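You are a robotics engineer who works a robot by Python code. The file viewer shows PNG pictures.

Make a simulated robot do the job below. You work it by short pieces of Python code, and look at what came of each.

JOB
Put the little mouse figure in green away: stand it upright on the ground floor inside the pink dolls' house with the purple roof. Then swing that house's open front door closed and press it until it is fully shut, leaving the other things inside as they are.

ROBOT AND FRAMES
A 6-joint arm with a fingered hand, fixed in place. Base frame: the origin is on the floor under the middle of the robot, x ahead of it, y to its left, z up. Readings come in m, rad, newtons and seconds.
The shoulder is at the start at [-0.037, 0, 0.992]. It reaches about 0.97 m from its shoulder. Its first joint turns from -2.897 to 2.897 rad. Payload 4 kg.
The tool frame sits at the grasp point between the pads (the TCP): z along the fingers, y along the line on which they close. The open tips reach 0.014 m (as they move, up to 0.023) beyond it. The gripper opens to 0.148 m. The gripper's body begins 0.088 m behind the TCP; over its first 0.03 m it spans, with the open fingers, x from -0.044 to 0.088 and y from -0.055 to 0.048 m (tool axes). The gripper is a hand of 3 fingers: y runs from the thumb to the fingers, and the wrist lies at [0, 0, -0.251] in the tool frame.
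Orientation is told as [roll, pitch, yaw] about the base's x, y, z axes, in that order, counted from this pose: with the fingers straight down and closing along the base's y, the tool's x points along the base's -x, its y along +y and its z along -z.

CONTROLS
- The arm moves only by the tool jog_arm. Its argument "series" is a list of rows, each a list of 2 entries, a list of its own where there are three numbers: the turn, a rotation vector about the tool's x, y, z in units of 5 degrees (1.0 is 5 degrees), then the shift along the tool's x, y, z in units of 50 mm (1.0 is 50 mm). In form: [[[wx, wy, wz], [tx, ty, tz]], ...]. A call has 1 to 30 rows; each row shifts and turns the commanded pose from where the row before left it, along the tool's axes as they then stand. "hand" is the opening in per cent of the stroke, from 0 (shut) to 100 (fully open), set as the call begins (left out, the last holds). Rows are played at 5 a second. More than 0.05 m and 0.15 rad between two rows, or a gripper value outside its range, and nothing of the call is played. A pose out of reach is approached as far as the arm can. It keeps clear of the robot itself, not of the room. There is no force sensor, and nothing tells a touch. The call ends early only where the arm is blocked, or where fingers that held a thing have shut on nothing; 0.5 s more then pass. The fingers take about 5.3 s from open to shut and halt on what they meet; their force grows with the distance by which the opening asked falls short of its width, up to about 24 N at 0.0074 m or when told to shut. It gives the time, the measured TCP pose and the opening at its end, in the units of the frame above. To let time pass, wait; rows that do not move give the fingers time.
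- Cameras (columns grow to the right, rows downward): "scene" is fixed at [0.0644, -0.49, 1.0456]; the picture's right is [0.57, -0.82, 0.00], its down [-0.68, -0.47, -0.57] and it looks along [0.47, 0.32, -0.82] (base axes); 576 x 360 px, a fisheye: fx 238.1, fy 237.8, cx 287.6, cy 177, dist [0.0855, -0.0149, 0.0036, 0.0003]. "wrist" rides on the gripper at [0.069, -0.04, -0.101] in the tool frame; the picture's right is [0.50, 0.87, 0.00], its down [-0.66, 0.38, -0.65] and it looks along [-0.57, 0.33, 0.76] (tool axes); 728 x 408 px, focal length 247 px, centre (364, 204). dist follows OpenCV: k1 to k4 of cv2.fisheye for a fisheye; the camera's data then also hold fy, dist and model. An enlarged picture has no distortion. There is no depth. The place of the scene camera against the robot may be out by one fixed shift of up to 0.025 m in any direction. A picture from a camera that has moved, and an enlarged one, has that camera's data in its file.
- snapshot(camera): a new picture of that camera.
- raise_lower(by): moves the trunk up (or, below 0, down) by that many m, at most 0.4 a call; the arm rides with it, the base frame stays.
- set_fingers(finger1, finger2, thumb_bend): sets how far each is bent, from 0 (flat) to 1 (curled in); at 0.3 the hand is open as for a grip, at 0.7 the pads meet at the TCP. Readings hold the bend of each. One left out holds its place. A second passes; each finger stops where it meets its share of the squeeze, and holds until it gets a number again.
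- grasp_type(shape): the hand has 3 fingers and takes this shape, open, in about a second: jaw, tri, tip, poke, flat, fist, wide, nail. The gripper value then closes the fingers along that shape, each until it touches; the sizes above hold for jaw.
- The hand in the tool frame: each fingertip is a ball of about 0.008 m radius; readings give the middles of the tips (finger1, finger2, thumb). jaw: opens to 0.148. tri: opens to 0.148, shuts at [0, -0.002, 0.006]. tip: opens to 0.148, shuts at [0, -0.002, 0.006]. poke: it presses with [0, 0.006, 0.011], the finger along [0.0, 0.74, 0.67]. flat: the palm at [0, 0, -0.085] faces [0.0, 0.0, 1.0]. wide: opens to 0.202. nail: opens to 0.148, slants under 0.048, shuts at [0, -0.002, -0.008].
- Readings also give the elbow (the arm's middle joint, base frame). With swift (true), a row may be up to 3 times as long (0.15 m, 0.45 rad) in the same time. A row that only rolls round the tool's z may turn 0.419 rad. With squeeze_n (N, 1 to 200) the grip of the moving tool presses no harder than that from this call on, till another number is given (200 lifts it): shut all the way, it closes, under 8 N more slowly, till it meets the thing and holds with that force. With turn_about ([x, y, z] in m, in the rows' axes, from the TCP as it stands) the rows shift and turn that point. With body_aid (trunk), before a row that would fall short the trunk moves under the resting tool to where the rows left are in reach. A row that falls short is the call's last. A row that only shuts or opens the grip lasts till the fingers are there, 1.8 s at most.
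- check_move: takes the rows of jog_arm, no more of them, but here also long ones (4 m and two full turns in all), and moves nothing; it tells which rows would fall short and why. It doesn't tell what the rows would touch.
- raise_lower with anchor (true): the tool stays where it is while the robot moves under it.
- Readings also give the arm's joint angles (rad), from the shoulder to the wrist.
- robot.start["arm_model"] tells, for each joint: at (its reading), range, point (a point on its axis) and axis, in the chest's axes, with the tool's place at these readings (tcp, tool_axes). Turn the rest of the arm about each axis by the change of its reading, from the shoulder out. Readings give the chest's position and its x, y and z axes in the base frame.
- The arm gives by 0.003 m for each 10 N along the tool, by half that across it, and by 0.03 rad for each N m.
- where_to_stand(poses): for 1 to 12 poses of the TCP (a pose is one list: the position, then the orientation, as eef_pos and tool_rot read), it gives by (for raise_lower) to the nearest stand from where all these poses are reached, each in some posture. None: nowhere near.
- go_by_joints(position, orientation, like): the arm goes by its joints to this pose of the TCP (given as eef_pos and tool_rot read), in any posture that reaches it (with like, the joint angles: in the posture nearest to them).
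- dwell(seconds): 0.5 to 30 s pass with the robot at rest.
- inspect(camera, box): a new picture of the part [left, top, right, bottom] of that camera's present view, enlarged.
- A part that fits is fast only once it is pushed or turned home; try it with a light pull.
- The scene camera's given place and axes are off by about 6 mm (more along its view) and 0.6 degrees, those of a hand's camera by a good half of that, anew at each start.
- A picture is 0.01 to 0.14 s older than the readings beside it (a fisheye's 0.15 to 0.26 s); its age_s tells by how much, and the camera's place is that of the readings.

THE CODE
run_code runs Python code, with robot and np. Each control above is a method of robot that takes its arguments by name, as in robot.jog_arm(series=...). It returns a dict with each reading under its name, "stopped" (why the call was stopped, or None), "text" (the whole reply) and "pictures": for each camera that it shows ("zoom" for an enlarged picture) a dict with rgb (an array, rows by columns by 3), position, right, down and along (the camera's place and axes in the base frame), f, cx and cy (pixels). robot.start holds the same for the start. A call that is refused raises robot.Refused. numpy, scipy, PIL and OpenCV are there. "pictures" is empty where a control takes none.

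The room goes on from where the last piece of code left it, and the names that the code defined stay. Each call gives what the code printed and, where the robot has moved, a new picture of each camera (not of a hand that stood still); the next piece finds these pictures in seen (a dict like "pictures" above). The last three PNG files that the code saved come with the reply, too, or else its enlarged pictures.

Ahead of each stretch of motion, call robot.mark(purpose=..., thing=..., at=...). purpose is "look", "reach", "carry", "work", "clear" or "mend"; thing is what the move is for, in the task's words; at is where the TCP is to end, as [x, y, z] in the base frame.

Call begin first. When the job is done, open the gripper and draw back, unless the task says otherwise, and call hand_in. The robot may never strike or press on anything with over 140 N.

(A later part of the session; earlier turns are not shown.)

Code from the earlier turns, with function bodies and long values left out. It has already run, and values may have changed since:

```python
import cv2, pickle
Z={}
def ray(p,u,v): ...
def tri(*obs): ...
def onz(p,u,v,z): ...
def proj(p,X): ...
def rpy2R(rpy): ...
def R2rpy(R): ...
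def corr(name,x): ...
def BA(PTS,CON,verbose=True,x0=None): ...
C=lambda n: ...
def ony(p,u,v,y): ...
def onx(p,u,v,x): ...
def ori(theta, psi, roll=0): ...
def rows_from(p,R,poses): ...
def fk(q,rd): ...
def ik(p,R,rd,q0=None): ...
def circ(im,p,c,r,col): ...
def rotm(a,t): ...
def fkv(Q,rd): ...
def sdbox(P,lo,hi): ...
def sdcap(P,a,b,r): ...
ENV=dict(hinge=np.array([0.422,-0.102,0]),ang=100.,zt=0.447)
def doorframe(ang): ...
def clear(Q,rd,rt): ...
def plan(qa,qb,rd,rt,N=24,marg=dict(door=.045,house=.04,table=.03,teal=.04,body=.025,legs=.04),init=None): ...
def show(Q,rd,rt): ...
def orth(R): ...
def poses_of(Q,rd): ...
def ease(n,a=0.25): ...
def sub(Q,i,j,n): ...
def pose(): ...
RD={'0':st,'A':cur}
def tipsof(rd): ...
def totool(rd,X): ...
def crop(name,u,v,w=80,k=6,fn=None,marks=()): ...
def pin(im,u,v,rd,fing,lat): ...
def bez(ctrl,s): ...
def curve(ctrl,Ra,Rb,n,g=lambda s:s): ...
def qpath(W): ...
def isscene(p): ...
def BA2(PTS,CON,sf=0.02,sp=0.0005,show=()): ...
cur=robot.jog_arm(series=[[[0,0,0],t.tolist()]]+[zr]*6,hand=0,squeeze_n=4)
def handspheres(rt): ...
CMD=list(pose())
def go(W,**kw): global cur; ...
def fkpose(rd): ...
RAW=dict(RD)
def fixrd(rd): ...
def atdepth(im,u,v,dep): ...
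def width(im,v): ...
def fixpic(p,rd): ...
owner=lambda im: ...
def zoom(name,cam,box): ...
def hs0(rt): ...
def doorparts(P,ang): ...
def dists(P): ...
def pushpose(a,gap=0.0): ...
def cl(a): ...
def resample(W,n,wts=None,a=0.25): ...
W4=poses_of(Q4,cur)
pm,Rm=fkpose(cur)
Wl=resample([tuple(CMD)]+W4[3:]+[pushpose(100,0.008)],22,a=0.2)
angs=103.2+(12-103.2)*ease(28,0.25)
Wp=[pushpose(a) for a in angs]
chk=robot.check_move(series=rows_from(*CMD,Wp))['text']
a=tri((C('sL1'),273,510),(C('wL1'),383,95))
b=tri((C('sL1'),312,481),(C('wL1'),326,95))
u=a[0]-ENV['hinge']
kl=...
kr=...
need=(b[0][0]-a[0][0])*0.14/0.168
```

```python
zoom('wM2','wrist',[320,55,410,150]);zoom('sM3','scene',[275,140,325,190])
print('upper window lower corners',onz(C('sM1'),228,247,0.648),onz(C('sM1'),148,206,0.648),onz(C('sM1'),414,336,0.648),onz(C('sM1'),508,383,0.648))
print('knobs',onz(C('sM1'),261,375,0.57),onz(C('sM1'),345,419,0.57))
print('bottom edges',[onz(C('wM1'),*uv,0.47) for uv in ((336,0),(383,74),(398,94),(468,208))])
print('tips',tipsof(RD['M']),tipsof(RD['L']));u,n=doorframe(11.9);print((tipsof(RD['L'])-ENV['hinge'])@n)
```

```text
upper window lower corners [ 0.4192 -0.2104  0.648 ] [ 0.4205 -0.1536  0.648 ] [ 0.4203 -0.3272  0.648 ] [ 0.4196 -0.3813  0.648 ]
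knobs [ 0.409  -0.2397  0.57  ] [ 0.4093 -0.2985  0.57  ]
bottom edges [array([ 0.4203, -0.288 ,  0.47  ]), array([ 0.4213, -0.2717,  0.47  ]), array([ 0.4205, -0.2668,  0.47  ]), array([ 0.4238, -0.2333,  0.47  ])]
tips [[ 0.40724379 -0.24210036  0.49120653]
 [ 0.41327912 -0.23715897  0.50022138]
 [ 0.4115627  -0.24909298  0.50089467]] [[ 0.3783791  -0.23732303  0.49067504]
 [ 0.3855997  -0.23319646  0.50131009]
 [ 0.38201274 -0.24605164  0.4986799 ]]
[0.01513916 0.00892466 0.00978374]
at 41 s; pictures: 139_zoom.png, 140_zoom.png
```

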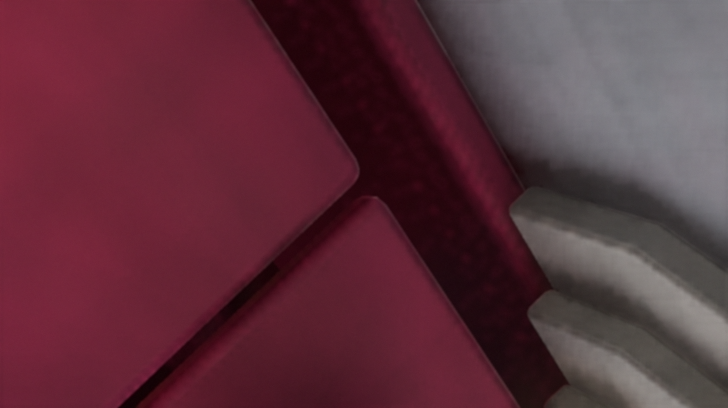

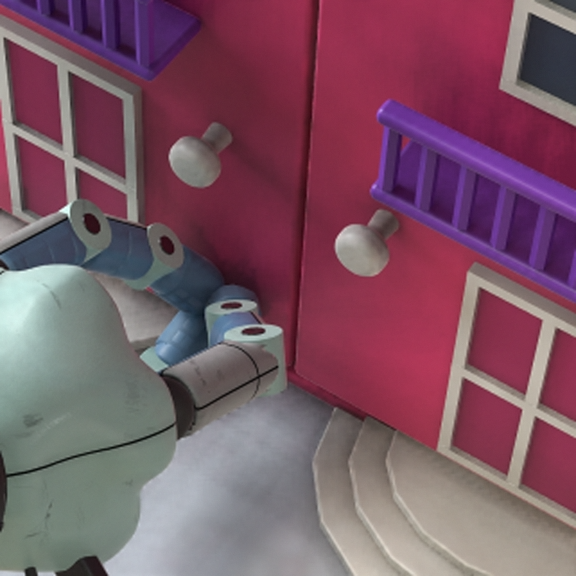

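```python
p,R=CMD
robot.mark(purpose='work',thing="front door of the pink dolls' house",at=(p+[0.0025,0,0]).round(4).tolist())
go([(p+[d,0,0],R) for d in (0.001,0.002,0.0025)]);RAW['N']=cur;RD['N']=fixrd(cur)
zoom('wN2','wrist',[320,55,410,150]);zoom('sN3','scene',[275,140,325,190]);zoom('sN2','scene',[283,95,323,135])
def shift(a,b,box):
    x0,y0,x1,y1=box;A=cv2.cvtColor(Z[a]['rgb'],cv2.COLOR_RGB2GRAY).astype(np.float32)[y0:y1,x0:x1];B=cv2.cvtColor(Z[b]['rgb'],cv2.COLOR_RGB2GRAY).astype(np.float32)[y0:y1,x0:x1]
    w=np.eye(2,3,dtype=np.float32);cc,w=cv2.findTransformECC(A,B,w,cv2.MOTION_TRANSLATION);return w[:,2].round(2),round(cc,3)
print('left knob',shift('sM3','sN3',(155,110,245,195)),'right knob',shift('sM3','sN3',(325,205,410,290)))
```

```text
time: 42.1
eef_pos: [0.4073, -0.2443, 0.5007]
tool_rot: [-0.632, -0.901, 0.749]
grip_width: 0.0002
shape: jaw
bend: [0.7, 0.71, 0.7]
fingertips: [[0.005, 0.0044, 0.0061], [-0.0053, 0.0044, 0.0054], [-0.0003, -0.0049, 0.0057]]
joint angles: [0.688, 1.379, 0.0, 1.847, -0.67, -1.312, -2.065]
elbow: [0.2542, -0.2367, 0.9697]
joints allow a turn about the tool's z of: [5.061, -0.873]
trunk travel left (down, up): [-0.141, 0.176]
chest position: [-0.0668, 0.0, 0.9977]
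chest axes: [[0.98, 0.0, -0.199], [0.0, 1.0, 0.0], [0.199, 0.0, 0.98]]
err [-0.0027 -0.0013  0.0007] [-0.06  0.06 -0.09] fk [ 0.4075 -0.2441  0.4999]
left knob (array([ 1.57, -1.85], dtype=float32), 0.994) right knob (array([ 1.41, -1.7 ], dtype=float32), 0.99)
at 42 s; pictures: scene, wrist, 142_zoom.png, 143_zoom.png, 144_zoom.png
```

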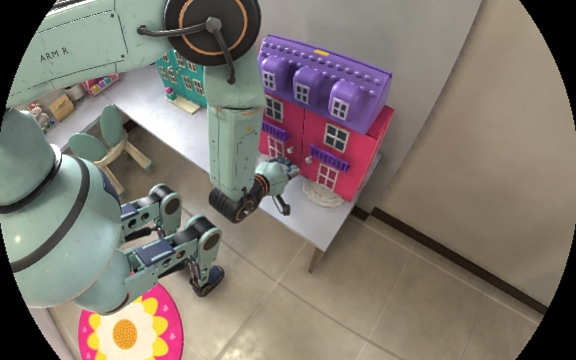

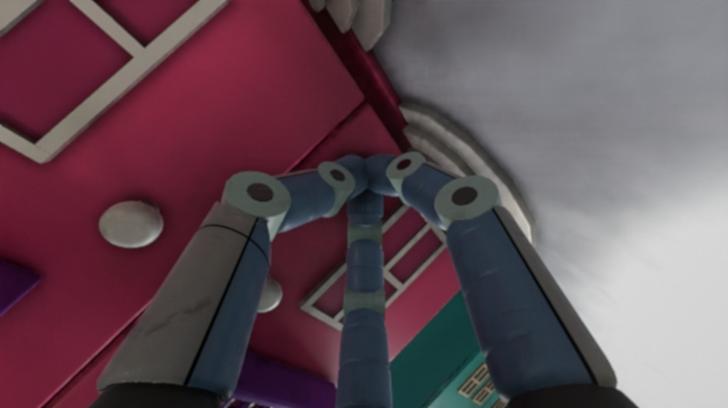

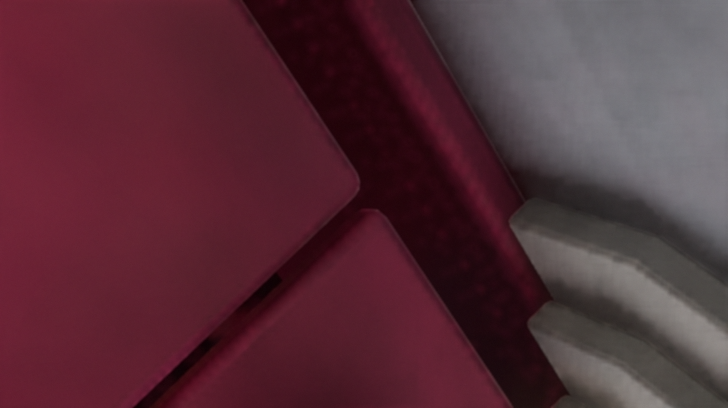

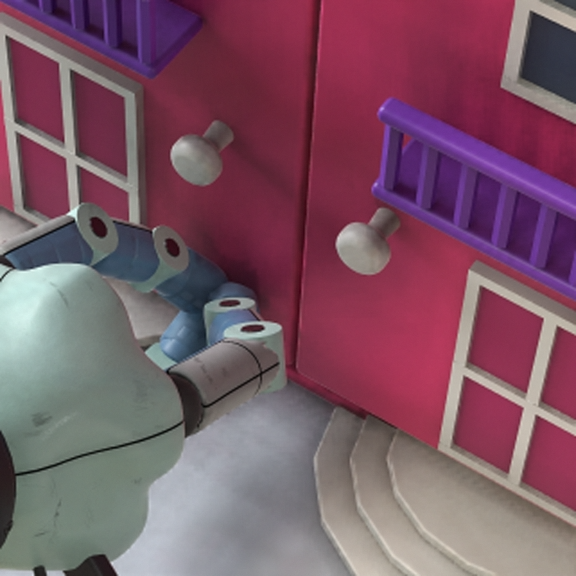

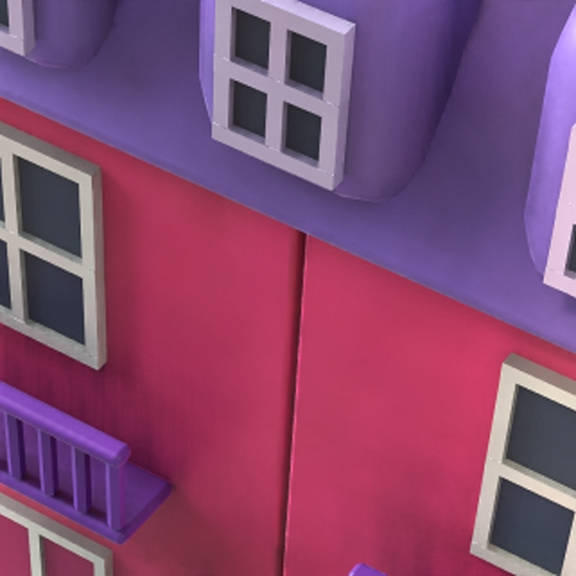

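```python
p,R=CMD
robot.mark(purpose='clear',thing="front door of the pink dolls' house",at=[0.29,-0.27,0.61])
go(curve([p,p+[-0.03,0,0.008]],R,R,4));RAW['O']=cur;RD['O']=fixrd(cur)
zoom('sO3','scene',[275,140,325,190]);zoom('wO2','wrist',[290,40,400,160]);zoom('sO1','scene',[235,75,355,195])
print('left knob',shift('sN3','sO3',(155,110,245,195)),'right knob',shift('sN3','sO3',(325,205,410,290)))
print('roof vs before',shift('sL1','sO1',(270,30,380,170)))
```

```text
time: 43.4
eef_pos: [0.3791, -0.2437, 0.5081]
tool_rot: [-0.635, -0.9, 0.752]
grip_width: 0.0002
shape: jaw
bend: [0.7, 0.7, 0.7]
fingertips: [[0.0051, 0.0042, 0.007], [-0.0061, 0.004, 0.0062], [-0.0003, -0.0049, 0.0057]]
joint angles: [0.738, 1.374, 0.0, 1.918, -0.709, -1.36, -2.112]
elbow: [0.2444, -0.2521, 0.9724]
joints allow a turn about the tool's z of: [5.061, -0.873]
trunk travel left (down, up): [-0.141, 0.176]
chest position: [-0.0665, 0.0, 0.9977]
chest axes: [[0.9799, 0.0, -0.1993], [0.0, 1.0, 0.0], [0.1993, 0.0, 0.9799]]
err [-0.0009 -0.0007  0.0001] [-0.18  0.03 -0.06] fk [ 0.3791 -0.2429  0.5079]
left knob (array([-0.06,  0.3 ], dtype=float32), 0.986) right knob (array([-0.28,  0.19], dtype=float32), 0.99)
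roof vs before (array([ 0.92, -1.06], dtype=float32), 0.961)
at 43 s; pictures: scene, wrist, 147_zoom.png, 148_zoom.png, 149_zoom.png
```

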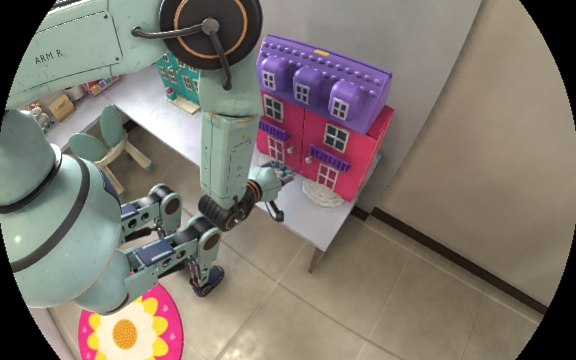

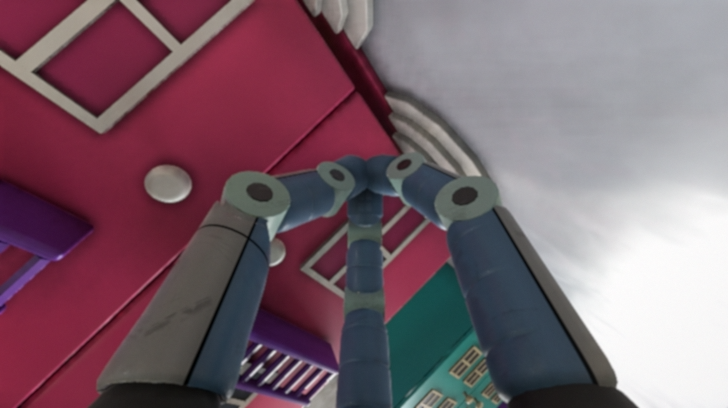

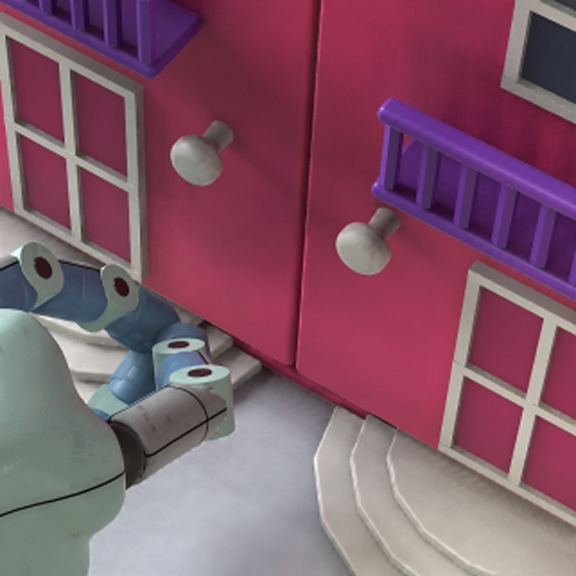

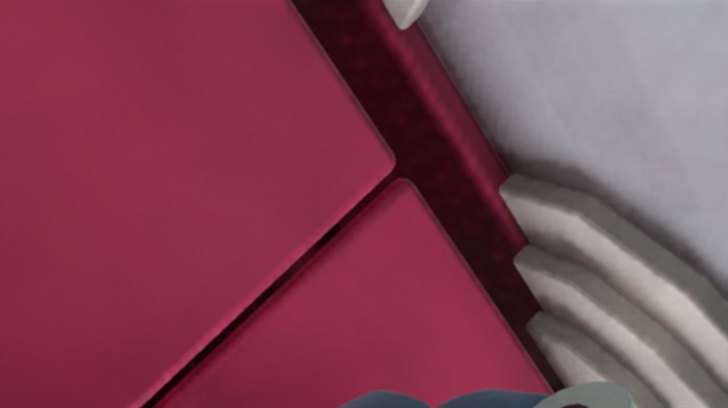

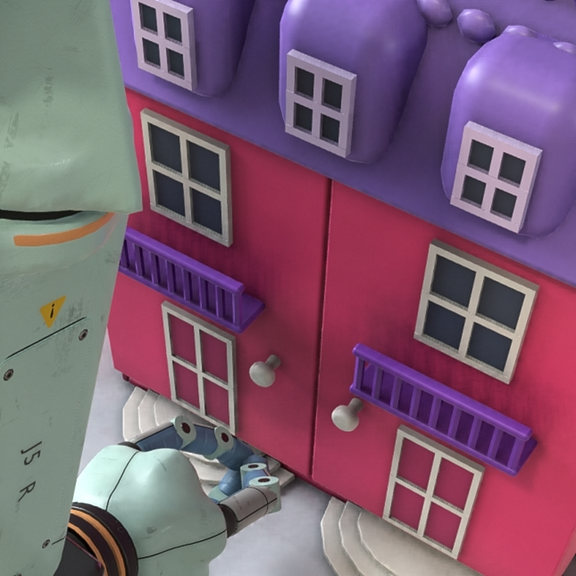

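```python
p,R=CMD
Wb=curve([p,p+[-0.06,-0.003,0.025],[0.265,-0.26,0.58]],R,ori(38,0,-50),18)
Qb=qpath(Wb);c,_,_,_=clear(Qb,cur,np.minimum(0.082,0.012+0.0035*np.arange(18)));print({k:v.min().round(3) for k,v in c.items()});show(Qb[-1:],cur,0.082)
chk=robot.check_move(series=rows_from(*CMD,Wb))['text'];print(chk)
if chk.startswith('every'):
    robot.mark(purpose='clear',thing="front door of the pink dolls' house",at=[0.265,-0.26,0.58])
    go(Wb+[Wb[-1]],hand=100)
    zoom('sP3','scene',[275,140,325,190]);zoom('sP1','scene',[140,10,420,260])
    print('left knob',shift('sO3','sP3',(155,110,245,195)))
```

```text
{'door': np.float64(0.097), 'house': np.float64(0.014), 'table': np.float64(0.028), 'teal': np.float64(0.319), 'body': np.float64(0.139), 'legs': np.float64(0.149)}
0 [ 0.95  1.01  2.29 -0.85 -0.96 -2.08] [ 0.265 -0.26   0.58 ] th 38 psi 0 wr [ 0.111 -0.26   0.777] {}
every row is in reach
fingertips at the last pose, as now bent (base frame): [[0.264, -0.258, 0.571], [0.271, -0.254, 0.578], [0.269, -0.265, 0.577]]
time: 47.4
eef_pos: [0.2634, -0.2605, 0.5794]
tool_rot: [-0.265, -0.617, 0.436]
grip_width: 0.148
shape: jaw
bend: [0.3, 0.29, 0.27]
fingertips: [[0.0717, 0.04, 0.0063], [-0.0712, 0.0415, 0.0059], [0.0007, -0.0812, 0.0065]]
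joint angles: [0.949, 1.012, 0.0, 2.29, -0.852, -0.965, -2.08]
elbow: [0.1879, -0.2773, 1.1154]
joints allow a turn about the tool's z of: [5.061, -0.873]
trunk travel left (down, up): [-0.141, 0.176]
chest position: [-0.0666, 0.0, 0.9977]
chest axes: [[0.98, 0.0, -0.1992], [0.0, 1.0, 0.0], [0.1992, 0.0, 0.98]]
err [-0.0016 -0.0005 -0.0006] [-0.16 -0.08  0.06] fk [ 0.264  -0.2601  0.5799]
left knob (array([-0.13,  0.78], dtype=float32), 0.976)
at 47 s; pictures: scene, wrist, 153_zoom.png, 154_zoom.png
```

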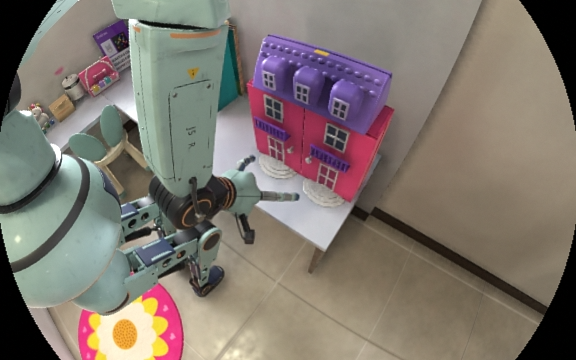

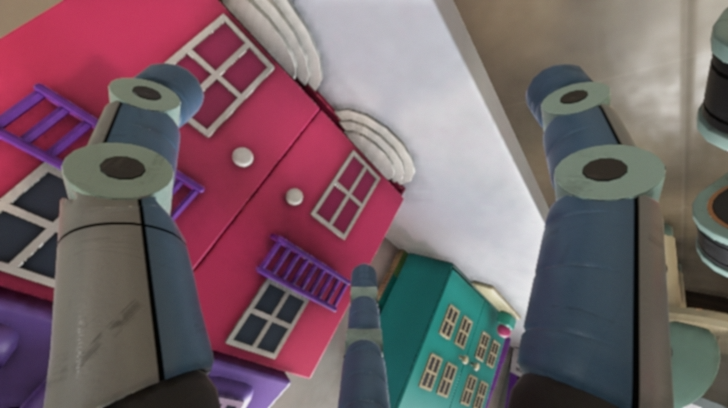

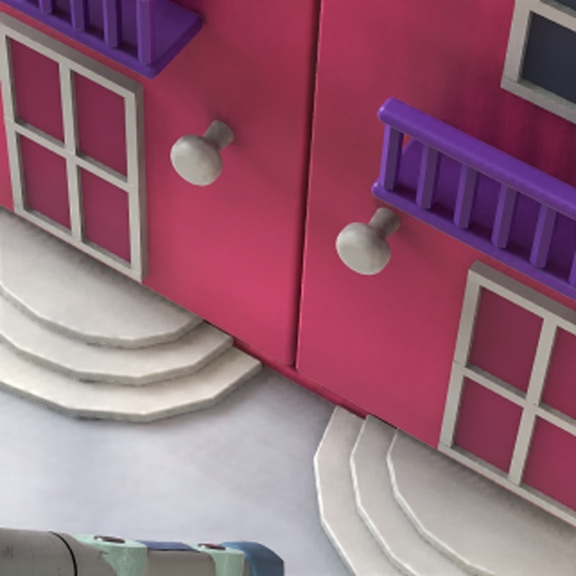

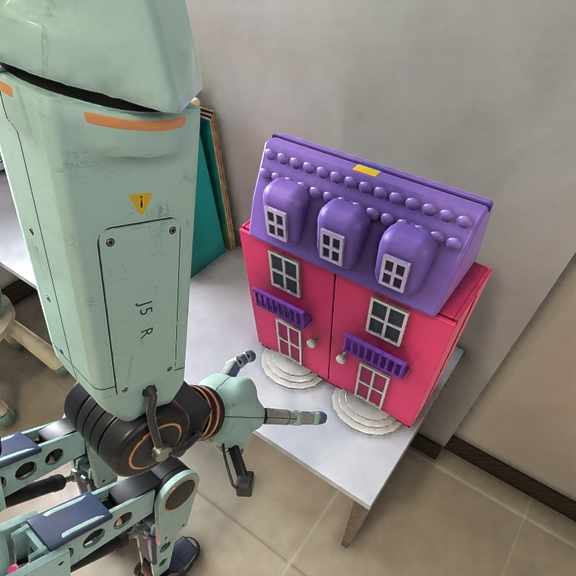

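Request:
hand_in()

```text
Handed in.
```

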